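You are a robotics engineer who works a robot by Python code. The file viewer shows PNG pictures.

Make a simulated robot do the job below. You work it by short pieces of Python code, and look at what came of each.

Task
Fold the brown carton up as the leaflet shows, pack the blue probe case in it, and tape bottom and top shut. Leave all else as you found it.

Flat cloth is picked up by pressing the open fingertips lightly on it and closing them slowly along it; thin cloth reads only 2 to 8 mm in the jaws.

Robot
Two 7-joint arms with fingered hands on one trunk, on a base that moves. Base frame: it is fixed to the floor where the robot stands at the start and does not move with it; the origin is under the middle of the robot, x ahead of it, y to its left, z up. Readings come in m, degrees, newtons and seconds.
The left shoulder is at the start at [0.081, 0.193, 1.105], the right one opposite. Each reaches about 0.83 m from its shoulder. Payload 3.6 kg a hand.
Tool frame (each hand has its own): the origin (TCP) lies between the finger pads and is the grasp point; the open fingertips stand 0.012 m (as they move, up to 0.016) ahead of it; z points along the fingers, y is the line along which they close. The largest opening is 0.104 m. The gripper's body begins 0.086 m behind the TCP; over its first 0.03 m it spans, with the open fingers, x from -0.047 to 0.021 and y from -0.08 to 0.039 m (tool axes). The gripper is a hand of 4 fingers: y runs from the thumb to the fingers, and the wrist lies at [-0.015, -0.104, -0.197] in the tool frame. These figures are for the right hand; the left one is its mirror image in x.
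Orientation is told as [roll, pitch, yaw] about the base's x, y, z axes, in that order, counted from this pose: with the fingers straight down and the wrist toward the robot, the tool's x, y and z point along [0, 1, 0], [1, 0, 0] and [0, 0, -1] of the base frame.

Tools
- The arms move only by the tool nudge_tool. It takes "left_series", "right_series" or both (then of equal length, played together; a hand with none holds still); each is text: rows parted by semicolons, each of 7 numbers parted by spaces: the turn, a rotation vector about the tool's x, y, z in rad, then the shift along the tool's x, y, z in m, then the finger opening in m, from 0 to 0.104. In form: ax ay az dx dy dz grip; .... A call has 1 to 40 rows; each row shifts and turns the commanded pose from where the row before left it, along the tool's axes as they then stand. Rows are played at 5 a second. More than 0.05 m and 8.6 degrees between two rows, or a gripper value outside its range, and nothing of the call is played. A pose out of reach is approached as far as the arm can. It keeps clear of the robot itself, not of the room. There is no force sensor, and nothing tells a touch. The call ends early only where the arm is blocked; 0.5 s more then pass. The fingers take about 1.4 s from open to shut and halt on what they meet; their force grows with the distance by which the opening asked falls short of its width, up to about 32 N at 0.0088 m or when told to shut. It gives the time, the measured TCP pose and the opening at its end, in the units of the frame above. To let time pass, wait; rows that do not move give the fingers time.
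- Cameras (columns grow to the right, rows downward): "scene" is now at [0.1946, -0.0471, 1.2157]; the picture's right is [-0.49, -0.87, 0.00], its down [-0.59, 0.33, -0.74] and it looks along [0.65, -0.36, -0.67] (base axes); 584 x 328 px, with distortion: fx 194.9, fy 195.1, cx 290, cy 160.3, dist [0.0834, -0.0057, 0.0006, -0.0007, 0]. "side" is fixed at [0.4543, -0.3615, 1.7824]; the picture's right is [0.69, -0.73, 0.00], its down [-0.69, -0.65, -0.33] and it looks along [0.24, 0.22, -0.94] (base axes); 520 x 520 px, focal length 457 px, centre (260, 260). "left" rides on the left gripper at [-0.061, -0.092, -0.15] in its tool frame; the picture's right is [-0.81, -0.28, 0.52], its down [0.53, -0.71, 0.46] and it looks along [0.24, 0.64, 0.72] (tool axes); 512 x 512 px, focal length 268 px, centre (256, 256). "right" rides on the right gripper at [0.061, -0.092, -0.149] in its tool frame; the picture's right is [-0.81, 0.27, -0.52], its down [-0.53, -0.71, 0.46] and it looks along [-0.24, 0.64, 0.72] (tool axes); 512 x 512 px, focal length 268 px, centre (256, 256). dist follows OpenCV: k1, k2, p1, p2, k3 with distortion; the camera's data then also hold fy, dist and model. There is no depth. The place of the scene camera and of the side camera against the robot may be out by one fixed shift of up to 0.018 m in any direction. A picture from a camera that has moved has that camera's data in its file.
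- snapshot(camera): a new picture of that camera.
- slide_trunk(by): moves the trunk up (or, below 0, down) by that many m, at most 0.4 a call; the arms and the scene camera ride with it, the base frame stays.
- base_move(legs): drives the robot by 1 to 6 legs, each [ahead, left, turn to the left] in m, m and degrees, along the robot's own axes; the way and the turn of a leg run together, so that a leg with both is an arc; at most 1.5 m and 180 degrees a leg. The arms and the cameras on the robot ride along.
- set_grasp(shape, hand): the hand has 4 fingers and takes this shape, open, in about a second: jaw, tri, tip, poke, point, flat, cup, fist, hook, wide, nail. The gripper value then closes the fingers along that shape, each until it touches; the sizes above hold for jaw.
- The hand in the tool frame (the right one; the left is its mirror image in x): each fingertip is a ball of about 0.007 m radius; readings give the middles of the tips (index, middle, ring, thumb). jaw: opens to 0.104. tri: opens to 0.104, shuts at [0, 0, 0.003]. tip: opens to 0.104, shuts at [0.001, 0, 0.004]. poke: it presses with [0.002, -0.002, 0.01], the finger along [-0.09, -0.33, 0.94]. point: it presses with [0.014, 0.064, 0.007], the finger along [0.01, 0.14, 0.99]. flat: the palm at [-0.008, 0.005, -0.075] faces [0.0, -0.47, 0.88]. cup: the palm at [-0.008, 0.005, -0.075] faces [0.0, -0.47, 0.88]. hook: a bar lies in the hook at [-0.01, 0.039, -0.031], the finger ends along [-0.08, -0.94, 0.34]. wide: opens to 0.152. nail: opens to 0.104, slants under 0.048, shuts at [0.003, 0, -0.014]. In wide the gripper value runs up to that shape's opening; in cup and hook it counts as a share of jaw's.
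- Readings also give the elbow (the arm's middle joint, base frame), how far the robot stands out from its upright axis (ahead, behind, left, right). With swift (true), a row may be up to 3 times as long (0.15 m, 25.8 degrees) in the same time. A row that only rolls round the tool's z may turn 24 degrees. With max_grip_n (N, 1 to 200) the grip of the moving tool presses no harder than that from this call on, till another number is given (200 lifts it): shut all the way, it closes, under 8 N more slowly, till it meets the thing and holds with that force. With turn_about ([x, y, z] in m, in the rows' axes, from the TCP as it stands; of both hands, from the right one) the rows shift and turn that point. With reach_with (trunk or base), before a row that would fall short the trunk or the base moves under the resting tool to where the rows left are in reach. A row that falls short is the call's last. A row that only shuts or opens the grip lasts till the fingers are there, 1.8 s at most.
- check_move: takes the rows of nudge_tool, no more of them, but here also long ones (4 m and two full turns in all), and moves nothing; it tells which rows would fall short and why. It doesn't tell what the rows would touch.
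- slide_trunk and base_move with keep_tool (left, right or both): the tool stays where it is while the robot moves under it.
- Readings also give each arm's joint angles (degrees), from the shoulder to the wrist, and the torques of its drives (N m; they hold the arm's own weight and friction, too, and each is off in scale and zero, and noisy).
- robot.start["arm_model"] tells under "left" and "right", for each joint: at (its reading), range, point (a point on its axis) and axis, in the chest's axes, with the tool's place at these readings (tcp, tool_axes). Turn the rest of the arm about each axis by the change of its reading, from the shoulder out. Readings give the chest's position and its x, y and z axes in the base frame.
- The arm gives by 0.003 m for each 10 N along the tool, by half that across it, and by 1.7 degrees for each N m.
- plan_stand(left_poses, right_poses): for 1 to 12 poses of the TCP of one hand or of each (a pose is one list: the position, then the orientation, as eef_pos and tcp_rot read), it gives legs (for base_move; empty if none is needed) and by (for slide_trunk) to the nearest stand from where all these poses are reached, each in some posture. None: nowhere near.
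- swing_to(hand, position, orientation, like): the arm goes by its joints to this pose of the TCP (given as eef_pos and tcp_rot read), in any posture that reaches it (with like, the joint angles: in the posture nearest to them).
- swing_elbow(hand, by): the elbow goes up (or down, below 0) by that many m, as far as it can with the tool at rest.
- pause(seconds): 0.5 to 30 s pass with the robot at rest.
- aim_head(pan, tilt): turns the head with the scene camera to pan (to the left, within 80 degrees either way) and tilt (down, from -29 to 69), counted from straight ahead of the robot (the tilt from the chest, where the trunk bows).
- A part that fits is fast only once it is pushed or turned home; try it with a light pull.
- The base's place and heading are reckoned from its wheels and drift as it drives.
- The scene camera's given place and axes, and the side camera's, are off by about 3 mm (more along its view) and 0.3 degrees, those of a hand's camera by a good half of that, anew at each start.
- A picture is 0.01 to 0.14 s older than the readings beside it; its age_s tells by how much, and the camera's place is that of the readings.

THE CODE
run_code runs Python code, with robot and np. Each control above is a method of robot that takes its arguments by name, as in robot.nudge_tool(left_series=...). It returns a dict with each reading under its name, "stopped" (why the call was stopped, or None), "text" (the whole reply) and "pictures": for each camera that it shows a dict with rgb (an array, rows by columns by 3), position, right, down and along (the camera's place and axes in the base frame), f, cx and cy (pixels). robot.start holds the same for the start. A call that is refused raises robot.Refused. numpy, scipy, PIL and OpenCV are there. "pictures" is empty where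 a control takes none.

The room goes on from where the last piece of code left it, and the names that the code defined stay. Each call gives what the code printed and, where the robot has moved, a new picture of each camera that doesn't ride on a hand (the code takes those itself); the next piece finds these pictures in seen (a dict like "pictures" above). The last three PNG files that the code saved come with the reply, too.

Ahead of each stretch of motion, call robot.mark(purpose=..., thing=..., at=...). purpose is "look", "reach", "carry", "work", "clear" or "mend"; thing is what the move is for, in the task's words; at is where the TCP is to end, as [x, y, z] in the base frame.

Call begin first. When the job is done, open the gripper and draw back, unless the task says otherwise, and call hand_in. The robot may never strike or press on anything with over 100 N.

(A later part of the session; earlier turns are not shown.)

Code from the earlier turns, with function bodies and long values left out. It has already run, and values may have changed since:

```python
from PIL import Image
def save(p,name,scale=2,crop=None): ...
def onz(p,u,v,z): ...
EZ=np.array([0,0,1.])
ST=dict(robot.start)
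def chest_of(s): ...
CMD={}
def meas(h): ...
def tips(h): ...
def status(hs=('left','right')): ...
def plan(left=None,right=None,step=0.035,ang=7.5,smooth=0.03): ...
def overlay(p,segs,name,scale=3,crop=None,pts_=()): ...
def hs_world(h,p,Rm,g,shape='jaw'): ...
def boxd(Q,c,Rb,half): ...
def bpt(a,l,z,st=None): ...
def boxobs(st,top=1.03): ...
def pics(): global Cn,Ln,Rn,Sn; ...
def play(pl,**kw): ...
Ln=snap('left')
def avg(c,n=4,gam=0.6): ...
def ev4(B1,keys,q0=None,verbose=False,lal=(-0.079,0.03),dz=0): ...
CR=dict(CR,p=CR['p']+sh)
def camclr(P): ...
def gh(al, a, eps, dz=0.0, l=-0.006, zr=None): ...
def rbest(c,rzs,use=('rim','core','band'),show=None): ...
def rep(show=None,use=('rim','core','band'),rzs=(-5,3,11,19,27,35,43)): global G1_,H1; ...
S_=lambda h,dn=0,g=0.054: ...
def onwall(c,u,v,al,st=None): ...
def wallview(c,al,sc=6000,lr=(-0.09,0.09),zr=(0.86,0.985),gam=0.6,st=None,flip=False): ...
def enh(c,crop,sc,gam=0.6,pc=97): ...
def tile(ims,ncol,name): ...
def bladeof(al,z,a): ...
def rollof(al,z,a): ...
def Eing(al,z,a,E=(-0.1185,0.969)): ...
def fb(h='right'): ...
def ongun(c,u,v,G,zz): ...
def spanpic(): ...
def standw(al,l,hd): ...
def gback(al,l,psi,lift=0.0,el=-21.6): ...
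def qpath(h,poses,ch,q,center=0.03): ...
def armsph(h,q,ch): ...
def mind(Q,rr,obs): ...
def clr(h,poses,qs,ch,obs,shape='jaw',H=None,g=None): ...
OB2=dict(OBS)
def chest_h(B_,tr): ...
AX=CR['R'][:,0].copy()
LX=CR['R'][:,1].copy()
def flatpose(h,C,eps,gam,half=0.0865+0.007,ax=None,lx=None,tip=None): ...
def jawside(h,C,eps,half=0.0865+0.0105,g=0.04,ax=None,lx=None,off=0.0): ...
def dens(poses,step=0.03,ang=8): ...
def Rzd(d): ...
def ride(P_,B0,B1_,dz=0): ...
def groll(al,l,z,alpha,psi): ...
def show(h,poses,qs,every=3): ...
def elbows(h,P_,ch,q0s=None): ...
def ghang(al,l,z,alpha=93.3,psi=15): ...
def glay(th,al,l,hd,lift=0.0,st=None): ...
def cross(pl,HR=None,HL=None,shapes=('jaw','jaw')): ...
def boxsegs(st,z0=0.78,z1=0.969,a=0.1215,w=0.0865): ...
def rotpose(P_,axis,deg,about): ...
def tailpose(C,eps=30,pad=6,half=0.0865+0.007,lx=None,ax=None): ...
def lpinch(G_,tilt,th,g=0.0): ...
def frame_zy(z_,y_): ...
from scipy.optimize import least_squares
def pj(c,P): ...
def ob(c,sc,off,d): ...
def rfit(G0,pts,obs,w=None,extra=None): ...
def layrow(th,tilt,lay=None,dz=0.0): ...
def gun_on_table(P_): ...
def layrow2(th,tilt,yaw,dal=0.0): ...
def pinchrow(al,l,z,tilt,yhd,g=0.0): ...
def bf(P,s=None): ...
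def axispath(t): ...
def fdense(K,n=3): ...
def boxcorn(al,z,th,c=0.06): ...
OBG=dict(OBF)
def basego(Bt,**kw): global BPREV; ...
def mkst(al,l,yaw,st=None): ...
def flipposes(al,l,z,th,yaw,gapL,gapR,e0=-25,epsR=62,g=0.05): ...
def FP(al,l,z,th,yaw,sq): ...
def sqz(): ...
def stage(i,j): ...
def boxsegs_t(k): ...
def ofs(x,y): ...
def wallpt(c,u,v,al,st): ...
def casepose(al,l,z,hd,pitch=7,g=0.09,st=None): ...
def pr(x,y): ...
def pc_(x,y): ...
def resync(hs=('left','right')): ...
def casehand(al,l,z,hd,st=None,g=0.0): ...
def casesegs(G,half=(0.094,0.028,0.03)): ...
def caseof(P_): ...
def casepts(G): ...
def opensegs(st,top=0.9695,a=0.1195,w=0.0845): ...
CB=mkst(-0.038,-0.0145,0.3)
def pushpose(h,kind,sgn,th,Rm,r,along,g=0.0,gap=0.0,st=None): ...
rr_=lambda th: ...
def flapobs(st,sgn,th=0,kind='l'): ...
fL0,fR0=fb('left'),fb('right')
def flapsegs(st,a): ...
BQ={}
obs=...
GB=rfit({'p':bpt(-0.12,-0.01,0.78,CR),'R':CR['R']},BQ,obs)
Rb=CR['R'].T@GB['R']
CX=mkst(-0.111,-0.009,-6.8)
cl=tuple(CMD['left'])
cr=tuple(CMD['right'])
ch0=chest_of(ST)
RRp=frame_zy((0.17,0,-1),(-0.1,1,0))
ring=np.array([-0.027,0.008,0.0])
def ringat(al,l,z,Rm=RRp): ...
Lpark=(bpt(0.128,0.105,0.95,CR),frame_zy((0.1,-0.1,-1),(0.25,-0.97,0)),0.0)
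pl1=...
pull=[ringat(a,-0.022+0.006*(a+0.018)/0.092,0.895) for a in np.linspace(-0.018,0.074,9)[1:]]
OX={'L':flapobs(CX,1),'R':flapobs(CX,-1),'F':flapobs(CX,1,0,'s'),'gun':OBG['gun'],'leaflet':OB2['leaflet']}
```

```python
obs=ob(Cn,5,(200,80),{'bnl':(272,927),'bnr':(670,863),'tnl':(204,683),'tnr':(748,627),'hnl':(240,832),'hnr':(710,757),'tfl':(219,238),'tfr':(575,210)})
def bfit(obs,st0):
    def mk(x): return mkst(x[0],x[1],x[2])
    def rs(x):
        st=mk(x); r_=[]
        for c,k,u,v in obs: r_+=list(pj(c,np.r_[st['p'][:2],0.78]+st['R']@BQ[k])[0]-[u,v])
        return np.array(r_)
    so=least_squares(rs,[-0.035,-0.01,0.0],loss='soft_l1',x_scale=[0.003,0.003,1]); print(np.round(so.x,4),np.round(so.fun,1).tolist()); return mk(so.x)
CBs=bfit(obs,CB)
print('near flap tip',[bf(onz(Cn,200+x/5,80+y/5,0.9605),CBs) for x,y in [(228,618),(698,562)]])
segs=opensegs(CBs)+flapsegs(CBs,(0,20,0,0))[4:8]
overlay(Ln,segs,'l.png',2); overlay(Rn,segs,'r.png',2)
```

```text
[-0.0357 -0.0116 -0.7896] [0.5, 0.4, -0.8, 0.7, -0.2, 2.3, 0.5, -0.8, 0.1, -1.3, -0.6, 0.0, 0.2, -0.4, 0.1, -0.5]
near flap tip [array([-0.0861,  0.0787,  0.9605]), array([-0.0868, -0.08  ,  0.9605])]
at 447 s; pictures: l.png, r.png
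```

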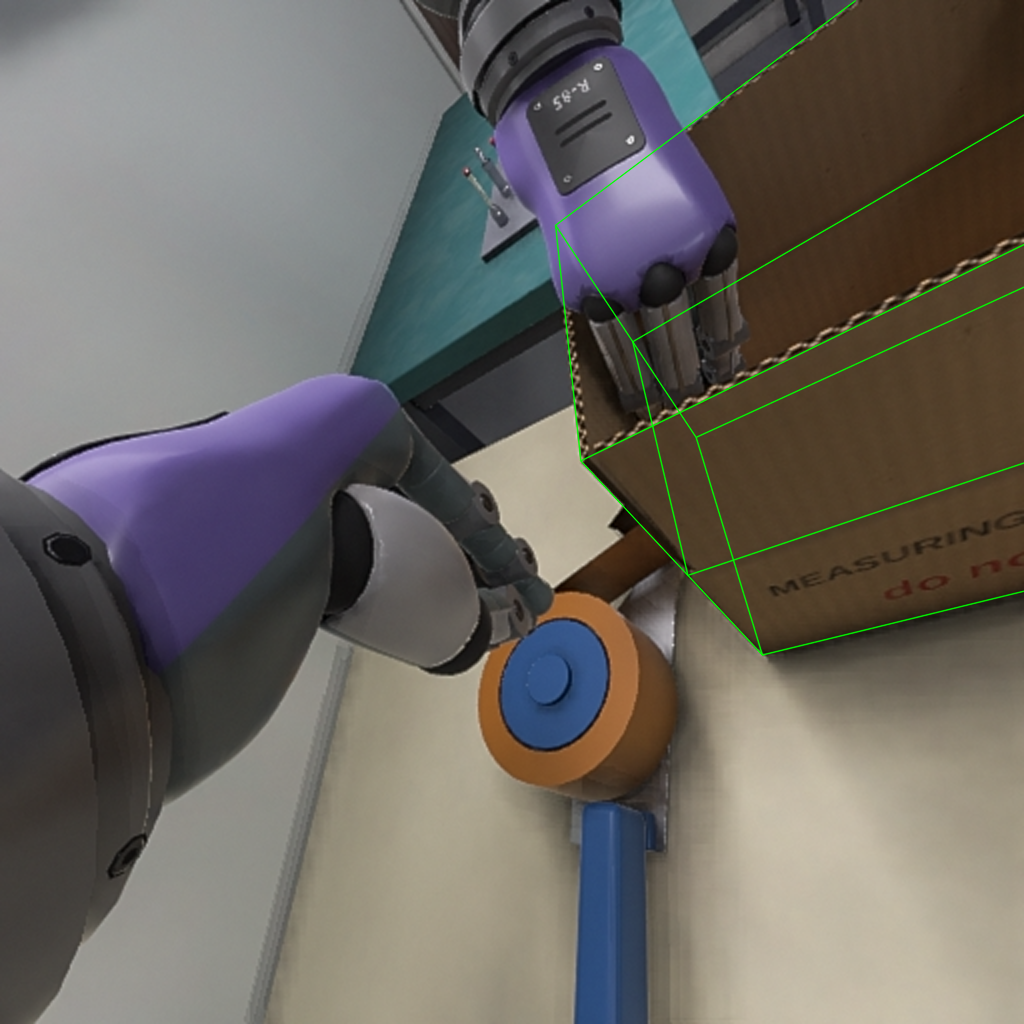

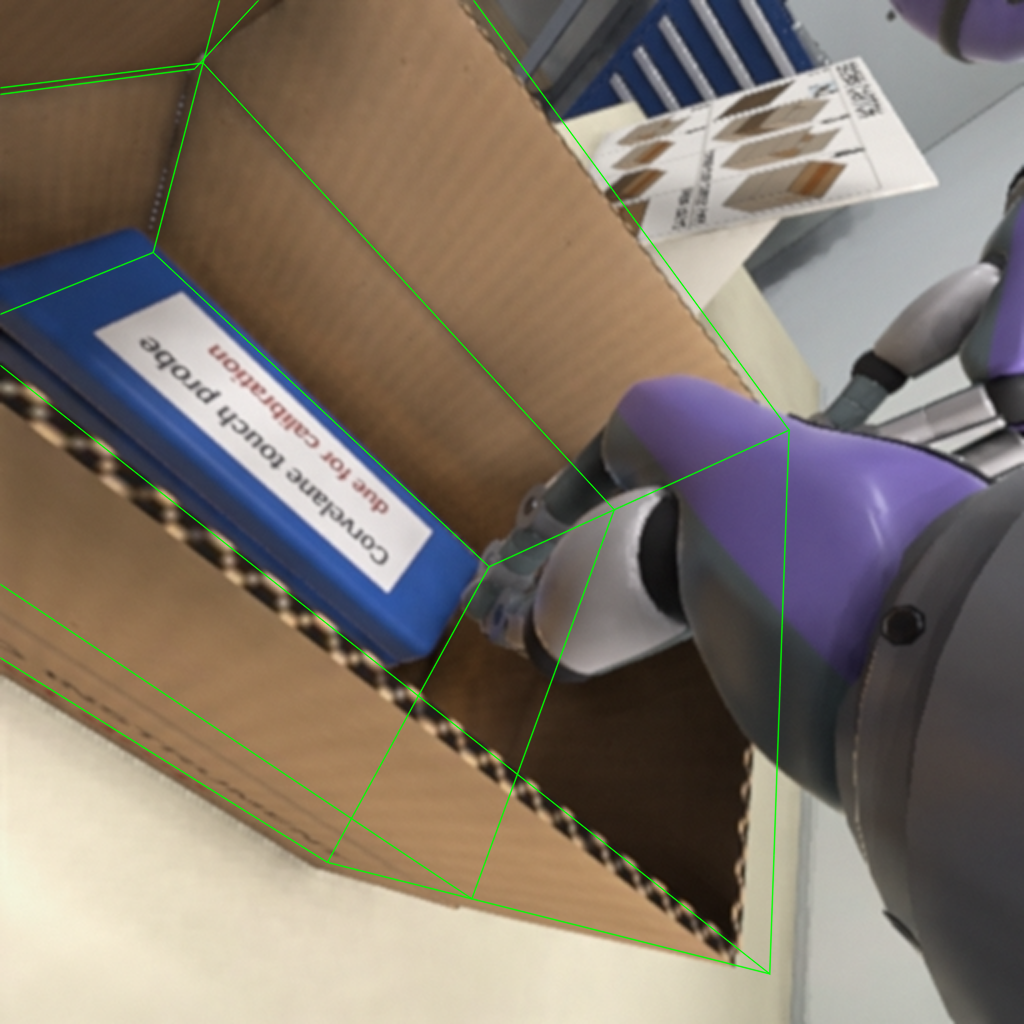

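```python
CB=CBs; CBR=mkst(-0.0385,-0.013,-0.8)
cl=tuple(CMD['left']); cr=tuple(CMD['right']); ch0=chest_of(ST)
RRs=frame_zy((0,0,-1),(-0.17,0.98,0)); RLs=frame_zy((0,0,-1),(0.12,-0.99,0))
TH2=[22,29,37,45,53,61,69,77,85,92,98,103,107,110]
SR=[pushpose('right','s',-1,t,RRs,0.062,0.014,st=CBR) for t in TH2]
preR=pushpose('right','s',-1,20,RRs,0.060,0.014,gap=0.008,st=CBR)
brace=pushpose('left','s',1,5,RLs,0.022,-0.008,st=CB)
outR=[(cr[0]-0.03*AX+0.02*EZ,cr[1],0.0),(bpt(-0.075,0.012,0.985,CBR),RRs,0.0),(preR[0]+0.045*EZ,RRs,0.0),preR]
outL=[(bpt(0.155,0.07,0.935,CB),cl[1],0.0),(brace[0]+0.018*AX+0.005*EZ,RLs,0.0),brace]
pl=plan(left=[(cl[0]+0.002*LX,cl[1],0.0)]+outL,right=outR,smooth=0.015,step=0.03); print(len(pl['left']),cross(pl),bf(brace[0],CB),bf(preR[0],CB))
OBL={'L':flapobs(CB,1),'R':flapobs(CB,-1),'leaflet':OB2['leaflet'],'teal':OB2['teal'],'gun':OBG['gun']}
OBA=dict(OBL); OBA['N']=flapobs(CBR,-1,23,'s'); OBA['F']=flapobs(CB,1,0,'s')
for h in ('left','right'):
    qs=qpath(h,pl[h],ch0,np.array(ST[h+'_joint angles']),center=0.003); c_=clr(h,pl[h],qs,ch0,OBA); print(h,min(q[2] for q in qs),max(q[1] for q in qs),c_)
assert cross(pl)[0]>0.012
robot.mark(purpose='reach',thing='near short flap (left hand braces the far wall)',at=[float(x) for x in preR[0]])
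play(pl); status(); print(fb('left')-fL0,fb('right')-fR0)
robot.mark(purpose='work',thing='near short flap (fold in)',at=[float(x) for x in SR[-1][0]])
resync(('right',))
play({'right':SR[:6]}); print(fb('left')-fL0,fb('right')-fR0); pics()
overlay(Rn,flapsegs(CBR,(0,61,0,0)),'r.png',2)
```

```text
10 (0.081, 0) [ 0.1327 -0.008   0.9077] [-0.1433  0.0126  0.9433]
left 34.64215198283515 5.998804110363503e-16 {('hand', 'L'): (0.015, 4), ('hand', 'R'): (0.034, 9), ('hand', 'F'): (-0.006, 9), ('arm', 'L'): (0.056, 9), ('arm', 'F'): (0.057, 9)}
right 12.47191466246312 7.610482881934233e-16 {('hand', 'L'): (0.024, 9), ('hand', 'R'): (0.021, 0), ('hand', 'N'): (0.011, 9), ('hand', 'F'): (0.024, 0), ('arm', 'R'): (0.052, 0)}
left pos [ 0.6647 -0.3286  0.9071] rpy [ -0.3   0.2 -92.2] err mm [-1.2  0.1 -0.6] deg [0.2 0.3 0.4] gap 0.0003
   q [109.4, 15.2, -76.9, 61.9, 98.3, -64.3, -38.8] tau [16.43, -1.8, 4.71, 3.05, 0.79, 0.15, 0.06]
right pos [ 0.4001 -0.2594  0.9463] rpy [ 0.   0.  90.1] err mm [ 2.  -0.2  3. ] deg [-0.   0.  -0.2] gap 0.0
   q [104.6, 47.9, -72.4, 131.2, 99.9, -66.8, -23.0] tau [13.23, 2.14, 8.19, 0.4, 0.41, 0.66, 0.06]
t 449.8 base [0.0819, -0.1522, -12.7] chest [0.1395, -0.167, 1.1509] [0.844, -0.1907, -0.5013]
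[1.4 1.2 3. ] [ 0.   1.3 -1.9]
[1.1 0.8 1.8] [-3.1  1.2  2. ]
at 452 s; pictures: scene, side, r.png
```

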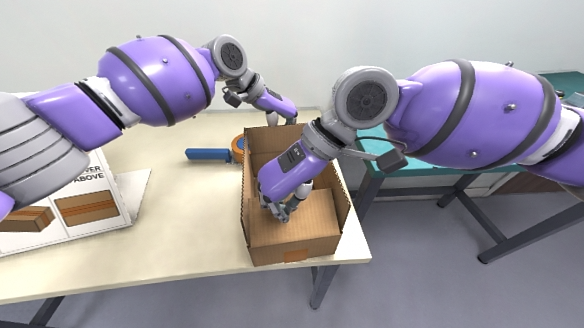

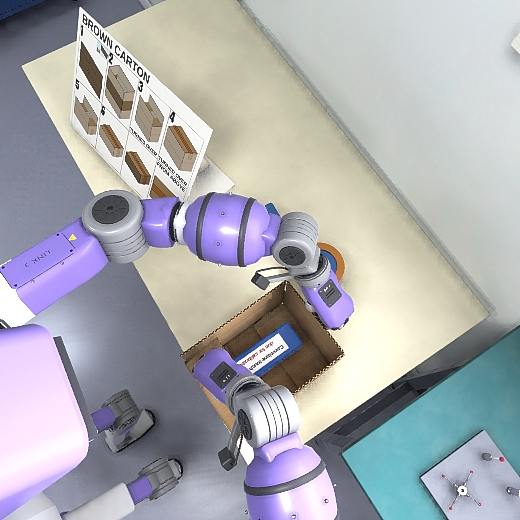

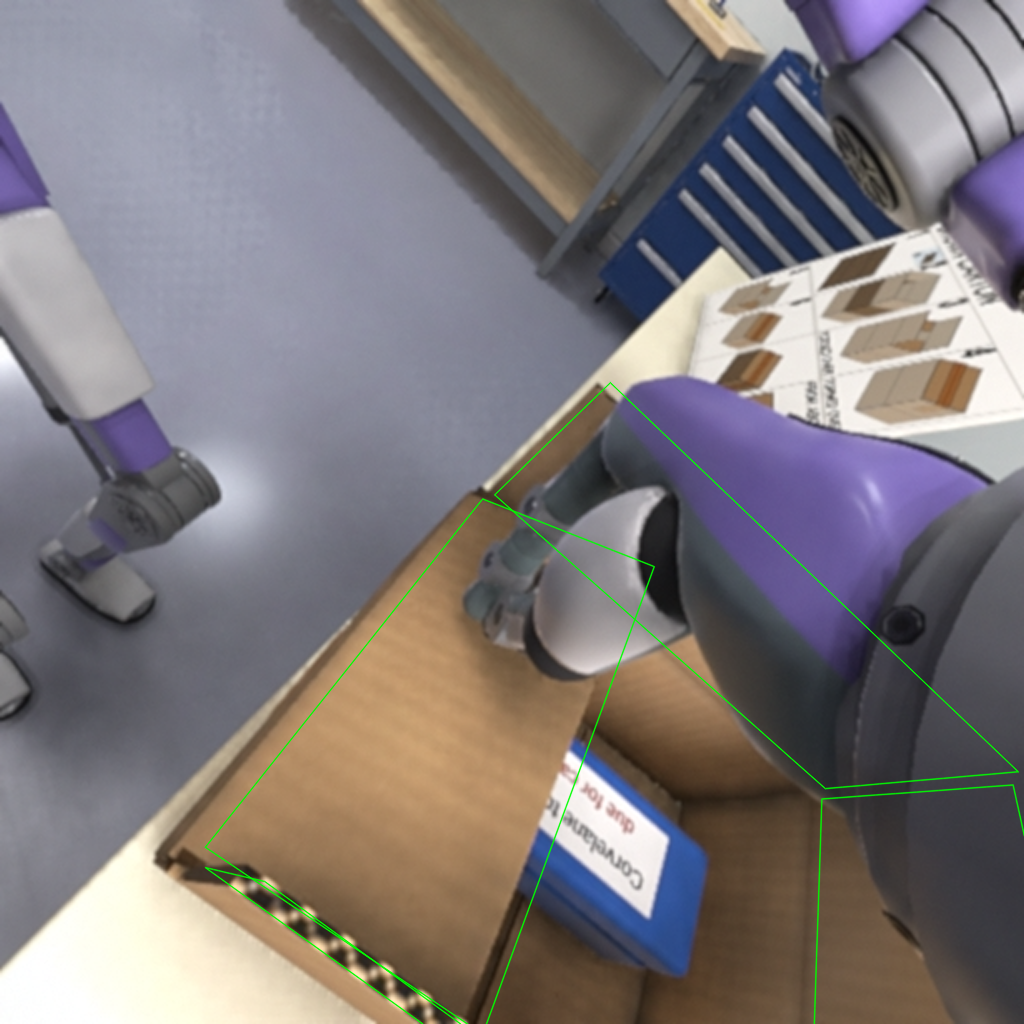

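```python
CBR=mkst(-0.045,-0.014,-0.8)
SR=[pushpose('right','s',-1,t,RRs,0.066 if t<80 else 0.062,0.014,st=CBR) for t in TH2]
play({'right':SR[6:]}); print(fb('left')-fL0,fb('right')-fR0,bf(tips('right'),CBR))
for k in range(3):
    if (fb('right')-fR0)[2]>8: break
    c_=CMD['right']; play({'right':[(c_[0]-0.0022*EZ,c_[1],0.0)]}); print(fb('right')-fR0,bf(meas('right')[0],CBR))
pics()
overlay(Rn,flapsegs(CBR,(0,110,0,0)),'r.png',2); overlay(Ln,flapsegs(CB,(5,110,0,0)),'l.png',2)
```

```text
[0.5 0.1 1.4] [-0.7  0.8  4.2] [[-0.0631  0.0161  0.87  ]
 [-0.0439  0.0176  0.8723]
 [-0.0299  0.0224  0.8736]
 [-0.0552  0.0146  0.8737]]
[0.5 0.4 8.4] [-0.0561  0.0134  0.8728]
at 454 s; pictures: scene, side, r.png, l.png
```

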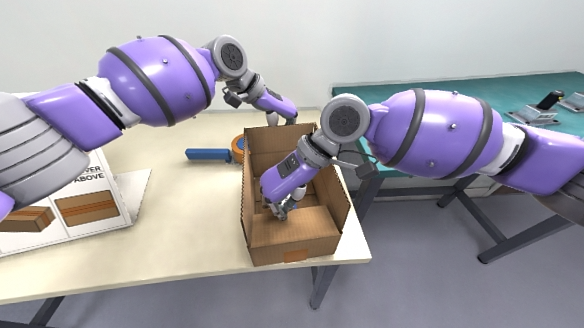

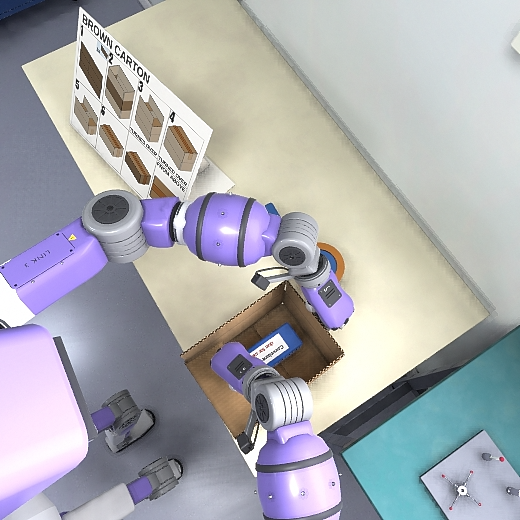

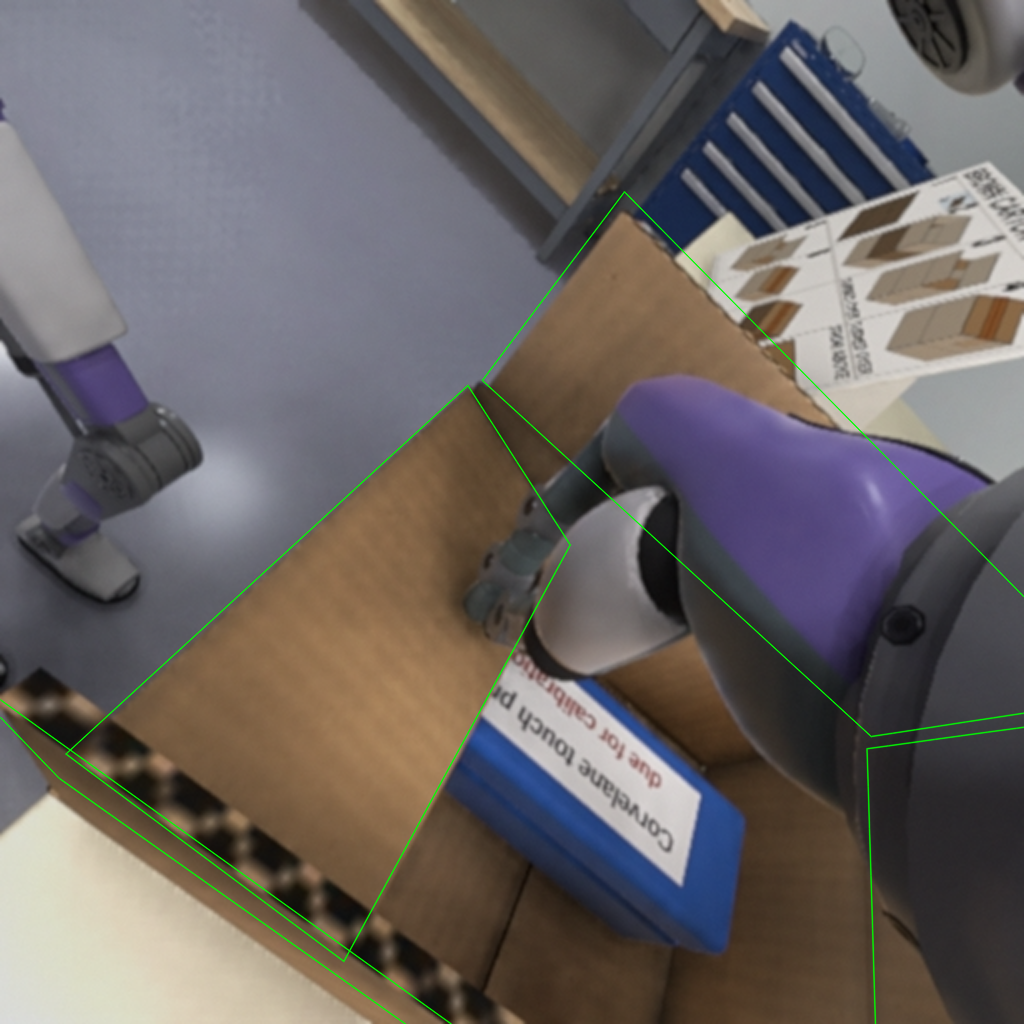

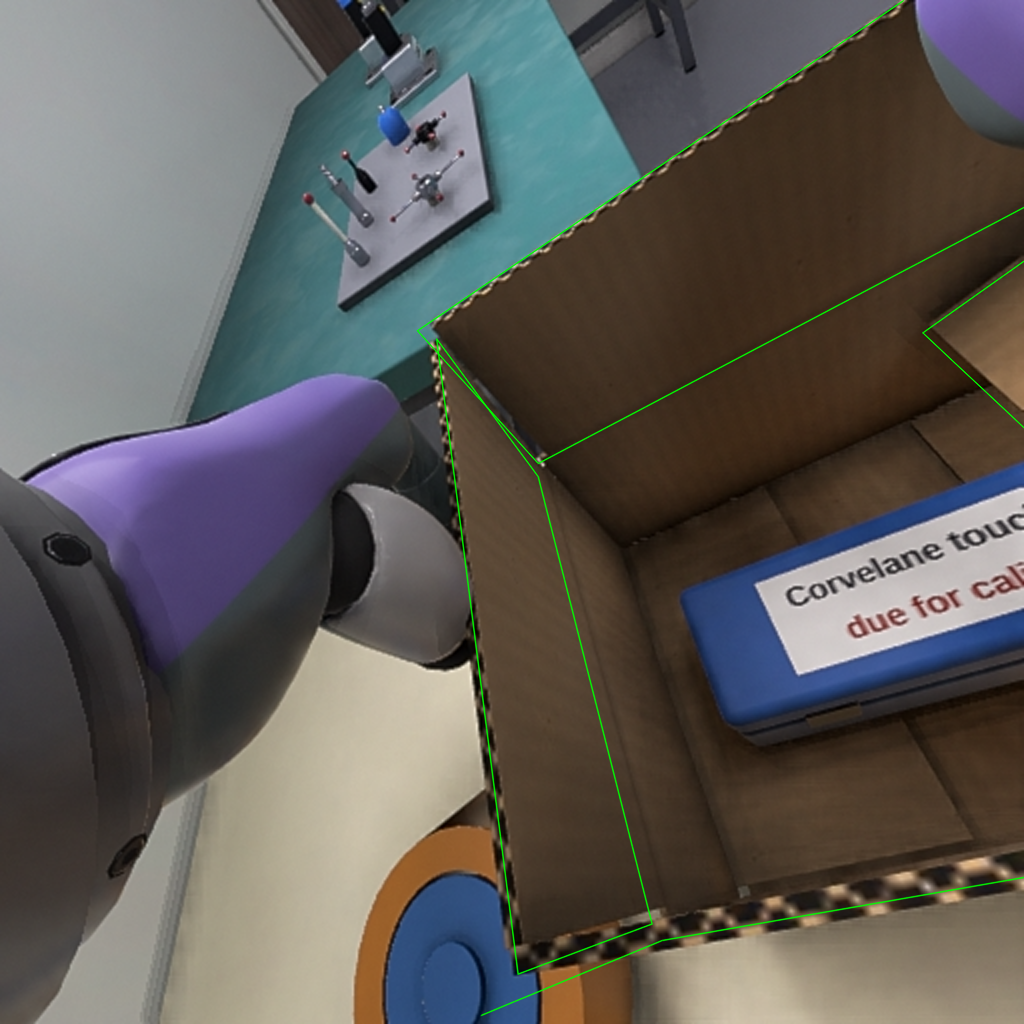

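```python
CBL=mkst(-0.037,-0.0116,-0.8)
TH3=[3,9,15,22,29,37,45,53,61,69,77,85,92,98,103,107,110]
SL=[pushpose('left','s',1,t,RLs,0.064 if t<80 else 0.062,-0.012,st=CBL) for t in TH3]
cl=tuple(CMD['left']); cr=tuple(CMD['right'])
up=[(cl[0]+0.008*AX+0.012*EZ,cl[1],0.0),(SL[0][0]+0.005*AX,RLs,0.0)]
print(cross({'left':SL,'right':[cr]*len(SL)}), bf(SL[-1][0],CBL))
robot.mark(purpose='work',thing='far short flap (fold in)',at=[float(x) for x in SL[-1][0]])
hold=(cr[0]-0.0012*EZ,cr[1],0.0)
play({'left':up+SL[:6],'right':[hold]*8}); print(fb('left')-fL0,fb('right')-fR0); pics()
overlay(Ln,flapsegs(CBL,(37,110,0,0)),'l.png',2)
```

```text
(0.026, 16) [ 0.0393 -0.012   0.8715]
[0.4 0.  1.2] [2.8 0.6 1.3]
at 457 s; pictures: scene, side, l.png
```

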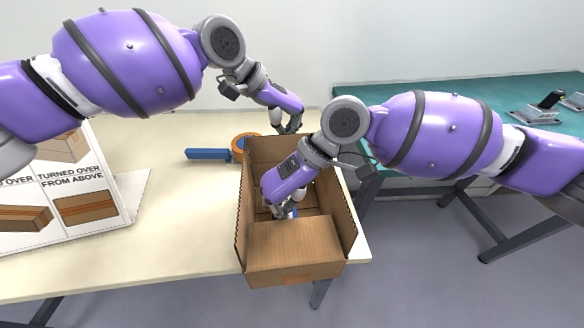

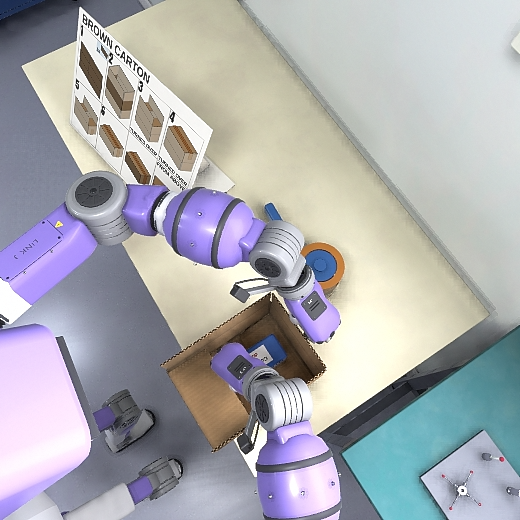

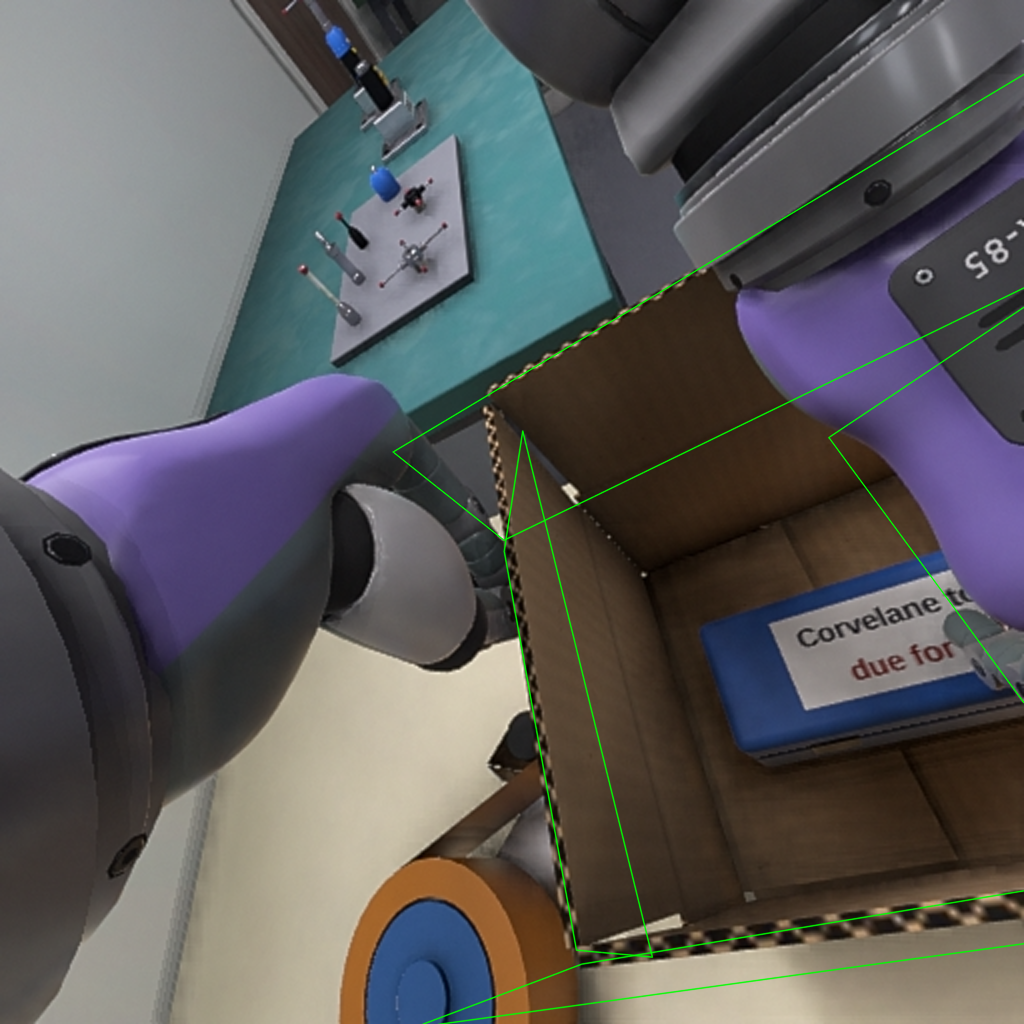

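```python
Image.fromarray(enh(Cn,(200,80,400,300),5,0.7)).save('c.png'); save(Rn,'r.png',2)
print(bf(tips('left')),bf(tips('right')))
```

```text
[[ 0.0526 -0.0295  0.9361]
 [ 0.067  -0.0265  0.935 ]
 [ 0.0815 -0.0244  0.9397]
 [ 0.0579 -0.0253  0.9403]] [[-0.1086  0.0029  0.8647]
 [-0.0892  0.0044  0.8671]
 [-0.0751  0.009   0.8684]
 [-0.0984  0.0018  0.8683]]
at 457 s; pictures: c.png, r.png
```

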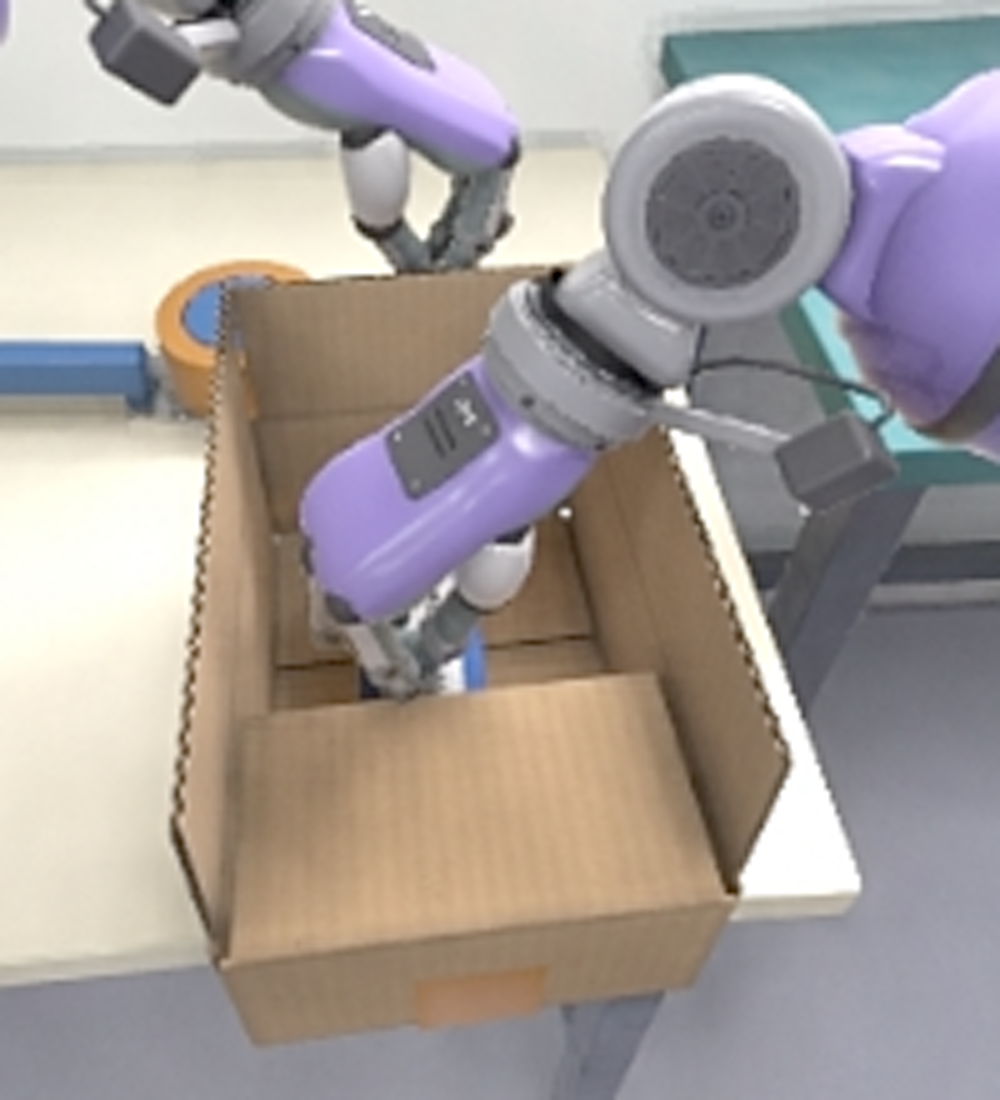

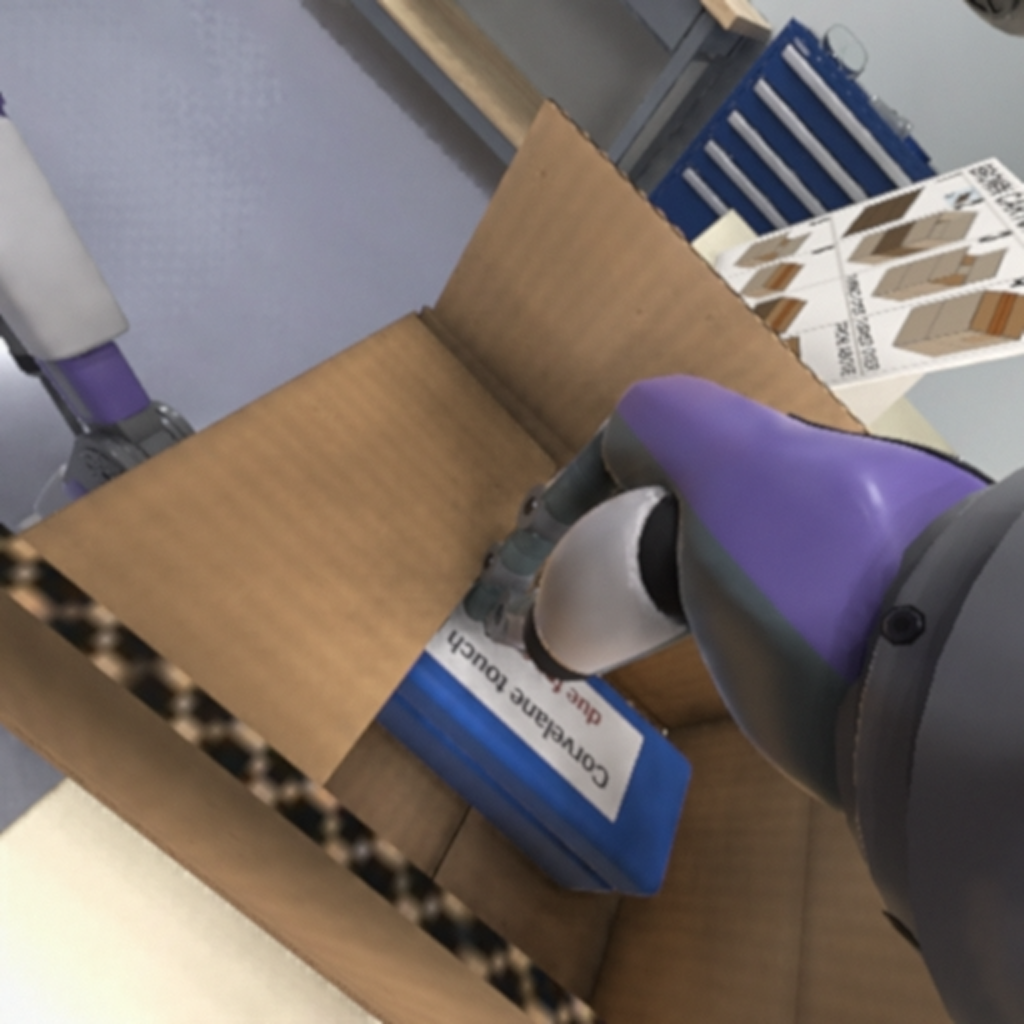

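```python
obs=ob(Cn,5,(200,80),{'bnl':(255,1046),'bnr':(692,986),'tnl':(174,820),'tnr':(790,765),'hnl':(220,965),'hnr':(738,892),'tfl':(224,288)})
CX=bfit(obs,CB)
cx=bf(CX['p']); yawx=np.degrees(np.arctan2(*(CR['R'].T@CX['R'][:,0])[[1,0]]))
cr=tuple(CMD['right']); ch0=chest_of(ST)
RRb=frame_zy((0.0,0.25,-1),(-0.1,1,0))
def ringb(al,l,z,st,Rm=None):
    Rm=RRb if Rm is None else Rm
    return (bpt(al,l,z,st)-Rm@ring,Rm,0.0)
way=[(cr[0]+0.008*AX+0.015*EZ,cr[1],0.0),(cr[0]+0.008*AX+0.075*EZ,cr[1],0.0),ringb(-0.075,0.012,0.945,CX,frame_zy((0,0.06,-1),(-0.17,1,0))),ringb(-0.143,0.005,0.905,CX),ringb(-0.145,0.003,0.862,CX)]
pl=plan(right=way,smooth=0.02,step=0.03)
OX={'L':flapobs(CX,1),'R':flapobs(CX,-1),'N':flapobs(CX,-1,58,'s'),'body':boxobs(CX,0.881),'table':OB2['table']}
qs=qpath('right',pl['right'],ch0,np.array(ST['right_joint angles']),center=0.003); show('R',pl['right'],qs,2); c_=clr('right',pl['right'][2:],qs[2:],ch0,OX); print(c_)
assert min(q[2] for q in qs)>2 and min(v[0] for v in c_.values())>0.003
robot.mark(purpose='mend',thing='carton (brace its near wall)',at=[float(x) for x in way[-1][0]])
play(pl); status(('right',)); pics(); print(fb('left')-fL0,fb('right')-fR0)
overlay(Rn,opensegs(CX)+flapsegs(CX,(5,60,0,0))[:8],'r.png',2); overlay(Ln,opensegs(CX)+flapsegs(CX,(5,60,0,0))[:8],'l.png',2)
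```

```text
[-0.078  -0.0093 -2.7716] [0.8, -0.2, -0.7, 0.4, -0.4, 2.8, 0.8, -0.0, -0.3, -2.1, 0.1, -0.3, -0.3, -0.6]
R 0 [-0.093  0.001  0.896] e 0.000 m 32 [100  42 -74 111 100 -68 -39] el [-0.21 -0.34  1.06] wr [-0.06 -0.1   1.09]
R 2 [-0.106 -0.     0.944] e 0.000 m 28 [103  43 -69 115 103 -72 -35] el [-0.21 -0.35  1.08] wr [-0.07 -0.1   1.14]
R 4 [-0.16  -0.005  0.944] e 0.000 m 15 [100  49 -67 128 102 -68 -29] el [-0.24 -0.37  1.07] wr [-0.13 -0.11  1.14]
R 6 [-0.21  -0.007  0.924] e 0.000 m 4 [ 91  58 -66 139  98 -59 -28] el [-0.29 -0.4   1.06] wr [-0.18 -0.14  1.1 ]
R 8 [-0.247 -0.008  0.887] e 0.012 m 0 [ 78  65 -68 144  91 -48 -33] el [-0.34 -0.42  1.04] wr [-0.22 -0.16  1.05]
R 9 [-0.249 -0.01   0.859] e 0.000 m 1 [ 74  65 -69 143  88 -46 -36] el [-0.34 -0.42  1.03] wr [-0.22 -0.16  1.03]
{('hand', 'L'): (0.029, 0), ('hand', 'R'): (-0.008, 7), ('hand', 'N'): (0.007, 1), ('hand', 'body'): (0.015, 6), ('arm', 'R'): (0.003, 7)}
Traceback (most recent call last):
  File "code370", line 13, in <module>
    assert min(q[2] for q in qs)>2 and min(v[0] for v in c_.values())>0.003
           ^^^^^^^^^^^^^^^^^^^^^^^^^^^^^^^^^^^^^^^^^^^^^^^^^^^^^^^^^^^^^^^^
AssertionError
at 457 s; pictures: none, as the robot has not moved
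```

```python
RRb=frame_zy((-0.27,0.0,-1),(-0.1,1,0))
def wallbrace(st,gap=0.0,z=0.858,l=0.012):
    for a in np.arange(-0.17,-0.10,0.0005):
        P_=ringb(a,l,z,st); Q,rr=hs_world('right',*P_)
        if (boxd(Q,*(np.r_[st['p'][:2],0.8305],st['R'],np.array([0.1215,0.0865,0.0505])))-rr).min()<=gap: return P_
wb=wallbrace(CX,0.009)
way=[(cr[0]+0.008*AX+0.015*EZ,cr[1],0.0),(cr[0]+0.008*AX+0.08*EZ,cr[1],0.0),ringb(-0.08,0.012,0.948,CX,frame_zy((-0.15,0.0,-1),(-0.14,1,0))),(wb[0]+0.05*EZ+0.004*AX,RRb,0.0),wb]
pl=plan(right=way,smooth=0.02,step=0.03)
qs=qpath('right',pl['right'],ch0,np.array(ST['right_joint angles']),center=0.003); show('R',pl['right'],qs,2); c_=clr('right',pl['right'][2:],qs[2:],ch0,OX); print(c_)
assert min(q[2] for q in qs)>2 and min(v[0] for v in c_.values())>0.002
robot.mark(purpose='mend',thing='carton (brace its near wall)',at=[float(x) for x in way[-1][0]])
play(pl); status(('right',)); pics(); print(fb('left')-fL0,fb('right')-fR0)
overlay(Rn,opensegs(CX)+flapsegs(CX,(5,60,0,0))[:8],'r.png',2); overlay(Ln,opensegs(CX)+flapsegs(CX,(5,60,0,0))[:8],'l.png',2)
```

```text
R 0 [-0.093  0.001  0.897] e 0.000 m 32 [100  42 -74 111 100 -68 -39] el [-0.21 -0.34  1.06] wr [-0.06 -0.1   1.09]
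R 2 [-0.103  0.     0.948] e 0.000 m 30 [104  42 -69 114 104 -73 -34] el [-0.21 -0.34  1.08] wr [-0.07 -0.1   1.15]
R 4 [-0.158 -0.004  0.951] e 0.000 m 20 [102  46 -68 123 106 -72 -26] el [-0.22 -0.36  1.08] wr [-0.11 -0.1   1.14]
R 6 [-0.21  -0.003  0.934] e 0.000 m 12 [ 98  49 -69 131 105 -70 -19] el [-0.24 -0.37  1.06] wr [-0.14 -0.1   1.12]
R 8 [-0.243 -0.001  0.893] e 0.000 m 8 [ 92  50 -73 135  99 -66 -17] el [-0.26 -0.38  1.04] wr [-0.17 -0.1   1.08]
R 9 [-0.246 -0.001  0.865] e 0.000 m 10 [ 88  51 -75 134  95 -64 -19] el [-0.26 -0.38  1.03] wr [-0.17 -0.1   1.05]
{('hand', 'L'): (0.029, 0), ('hand', 'R'): (-0.005, 7), ('hand', 'N'): (0.009, 7), ('hand', 'body'): (0.008, 7), ('arm', 'R'): (0.001, 7), ('arm', 'N'): (0.056, 7)}
Traceback (most recent call last):
  File "code371", line 10, in <module>
    assert min(q[2] for q in qs)>2 and min(v[0] for v in c_.values())>0.002
           ^^^^^^^^^^^^^^^^^^^^^^^^^^^^^^^^^^^^^^^^^^^^^^^^^^^^^^^^^^^^^^^^
AssertionError
at 457 s; pictures: none, as the robot has not moved
```

```python
RRb=frame_zy((-0.27,-0.17,-1),(-0.1,1,0))
wb=wallbrace(CX,0.009,l=0.008)
way=[(cr[0]+0.008*AX+0.015*EZ,cr[1],0.0),(cr[0]+0.008*AX+0.08*EZ,cr[1],0.0),ringb(-0.08,0.012,0.948,CX,frame_zy((-0.15,-0.1,-1),(-0.14,1,0))),(wb[0]+0.05*EZ+0.004*AX,RRb,0.0),wb]
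Lw=pushpose('left','s',1,3,RLs,0.064,0.008,st=CX,gap=0.002)
cl=tuple(CMD['left']); print(bf(cl[0],CX),bf(Lw[0],CX))
pl=plan(left=[(cl[0]+0.006*AX,cl[1],0.0),Lw],right=way,smooth=0.02,step=0.03)
qs=qpath('right',pl['right'],ch0,np.array(ST['right_joint angles']),center=0.003); c_=clr('right',pl['right'][2:],qs[2:],ch0,OX); print(min(q[2] for q in qs),c_)
assert min(q[2] for q in qs)>2 and min(v[0] for v in c_.values())>0.002
robot.mark(purpose='mend',thing='carton (brace its near wall)',at=[float(x) for x in way[-1][0]])
play(pl); status(('right',)); pics(); print(fb('left')-fL0,fb('right')-fR0)
overlay(Rn,opensegs(CX)+flapsegs(CX,(5,60,0,0))[:8],'r.png',2); overlay(Ln,opensegs(CX)+flapsegs(CX,(3,60,0,0))[:8],'l.png',2)
```

```text
[ 0.1338 -0.0092  0.9419] [0.1316 0.008  0.9492]
10.149744956786492 {('hand', 'L'): (0.029, 0), ('hand', 'R'): (0.016, 7), ('hand', 'N'): (0.009, 7), ('hand', 'body'): (0.008, 7), ('arm', 'R'): (0.022, 7)}
right pos [ 0.3328 -0.255   0.8629] rpy [16.1  7.7 88.6] err mm [ 2.5  0.7 -3.6] deg [-0.2  0.   0.2] gap 0.0
   q [97.9, 44.9, -84.0, 132.0, 93.9, -68.3, -13.0] tau [12.38, 1.19, 7.5, 1.42, 0.43, 0.49, 0.09]
t 460.2 base [0.0819, -0.1523, -12.7] chest [0.1389, -0.1677, 1.1537] [0.8449, -0.191, -0.4997]
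[ 1.7 -0.6  0.4] [-0.6  0.6 -0.5]
at 460 s; pictures: scene, side, r.png, l.png
```

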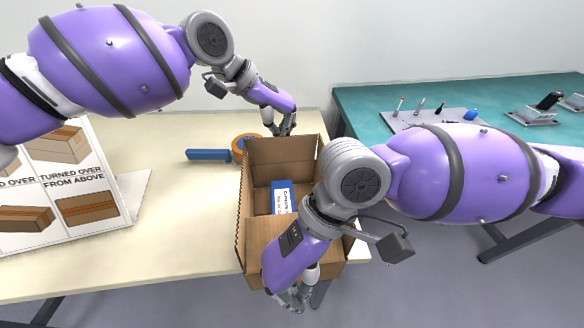

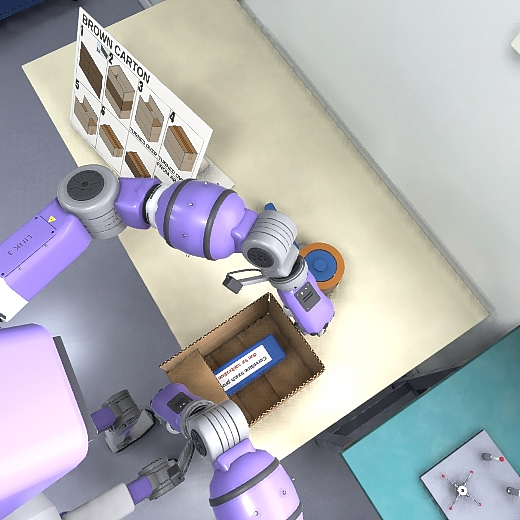

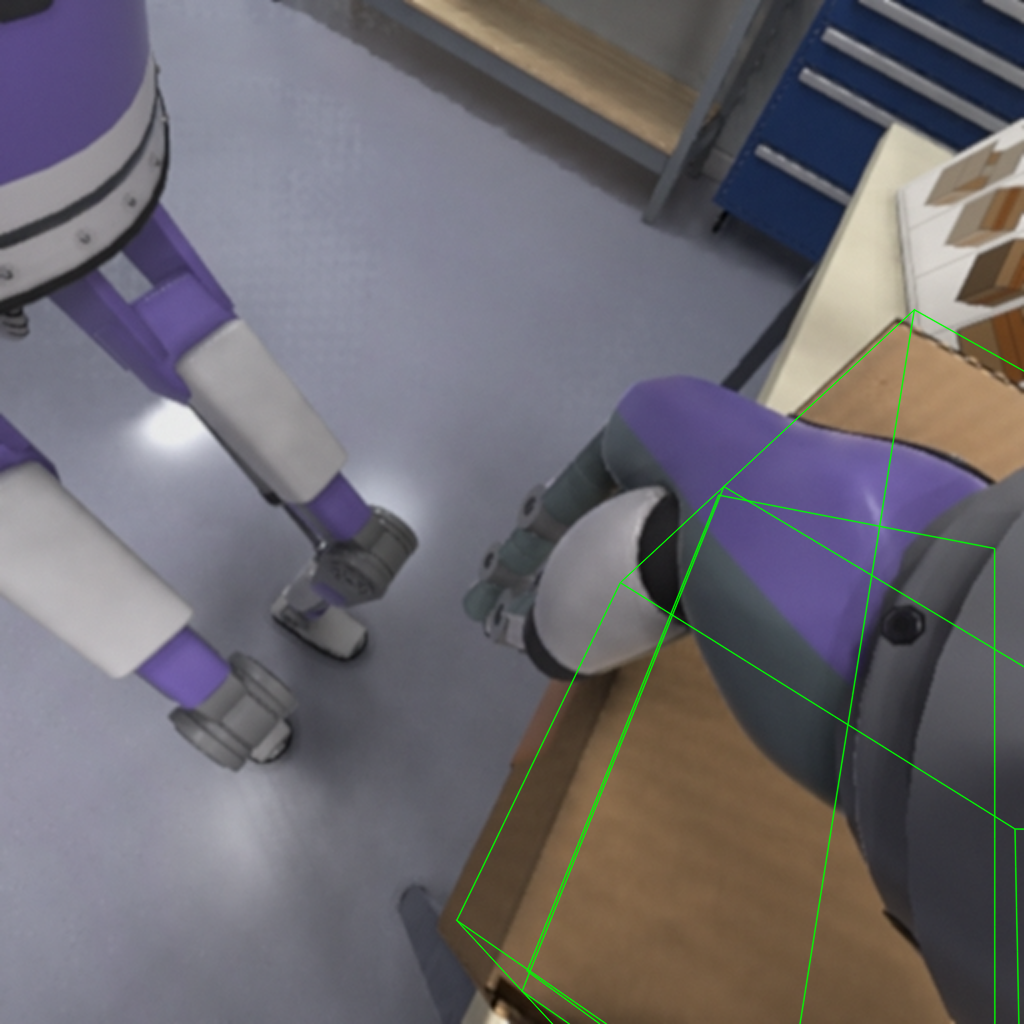

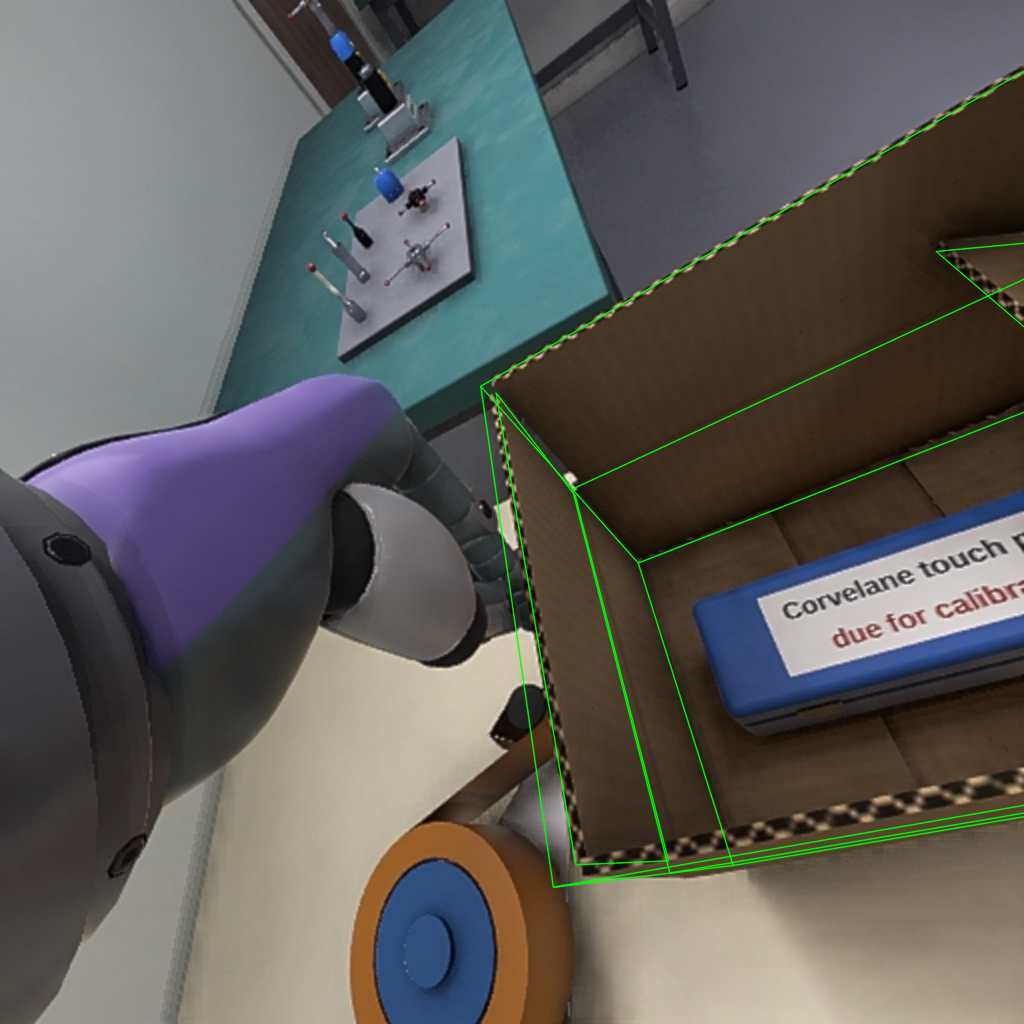

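```python
import inspect
pics(); status(); print(fb('left'),fb('right'),fL0,fR0)
sg=boxsegs(CX,0.782,0.883,0.1195,0.0845)+flapsegs(CX,(3,60,0,0))
overlay(Ln,sg,'l.png',scale=2); overlay(Rn,sg,'r.png',scale=2); overlay(Sn,sg,'s.png',scale=2)
print(bf(CMD['left'][0]),bf(CMD['right'][0]),bf(tips('left')),bf(tips('right')))
print(np.round(CR['R'].T@RLs,2),np.round(CR['R'].T@RRb,2))
print(OB2.keys(),OBG.keys())
```

```text
left pos [ 0.6233 -0.3081  0.9483] rpy [ -0.3   0.3 -92.2] err mm [-2.5 -0.  -0.9] deg [0.3 0.3 0.4] gap 0.0003
   q [113.3, 23.8, -78.9, 80.0, 98.5, -63.9, -27.0] tau [16.98, -1.07, 6.19, 2.55, 0.74, 0.13, 0.02]
right pos [ 0.3328 -0.255   0.8629] rpy [16.1  7.7 88.6] err mm [ 2.5  0.7 -3.6] deg [-0.2  0.   0.2] gap 0.0
   q [97.9, 44.9, -84.0, 132.0, 93.9, -68.3, -13.0] tau [12.38, 1.19, 7.5, 1.42, 0.43, 0.49, 0.09]
t 460.2 base [0.0819, -0.1523, -12.7] chest [0.1389, -0.1677, 1.1537] [0.8449, -0.191, -0.4997]
[ 1.8 -0.  -0.2] [-1.2 -0.6  0.5] [ 0.1  0.6 -0.6] [-0.6 -1.2  1. ]
[ 0.0538 -0.0076  0.9492] [-0.2462 -0.0048  0.8665] [[ 0.0449 -0.0058  0.9459]
 [ 0.0615 -0.0144  0.942 ]
 [ 0.0787 -0.0087  0.9474]
 [ 0.0554 -0.0122  0.9484]] [[-0.2525 -0.0021  0.8608]
 [-0.2331 -0.0017  0.858 ]
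 [-0.2181  0.0034  0.8553]
 [-0.2428 -0.0026  0.8605]]
[[ 0.99  0.12  0.  ]
 [ 0.12 -0.99  0.  ]
 [ 0.    0.   -1.  ]] [[-0.96 -0.14 -0.26]
 [-0.1   0.98 -0.16]
 [ 0.27 -0.13 -0.95]]
dict_keys(['table', 'teal', 'leaflet', 'case', 'box', 'wall']) dict_keys(['table', 'teal', 'leaflet', 'case', 'gun', 'handle'])
at 462 s; pictures: l.png, r.png, s.png
```

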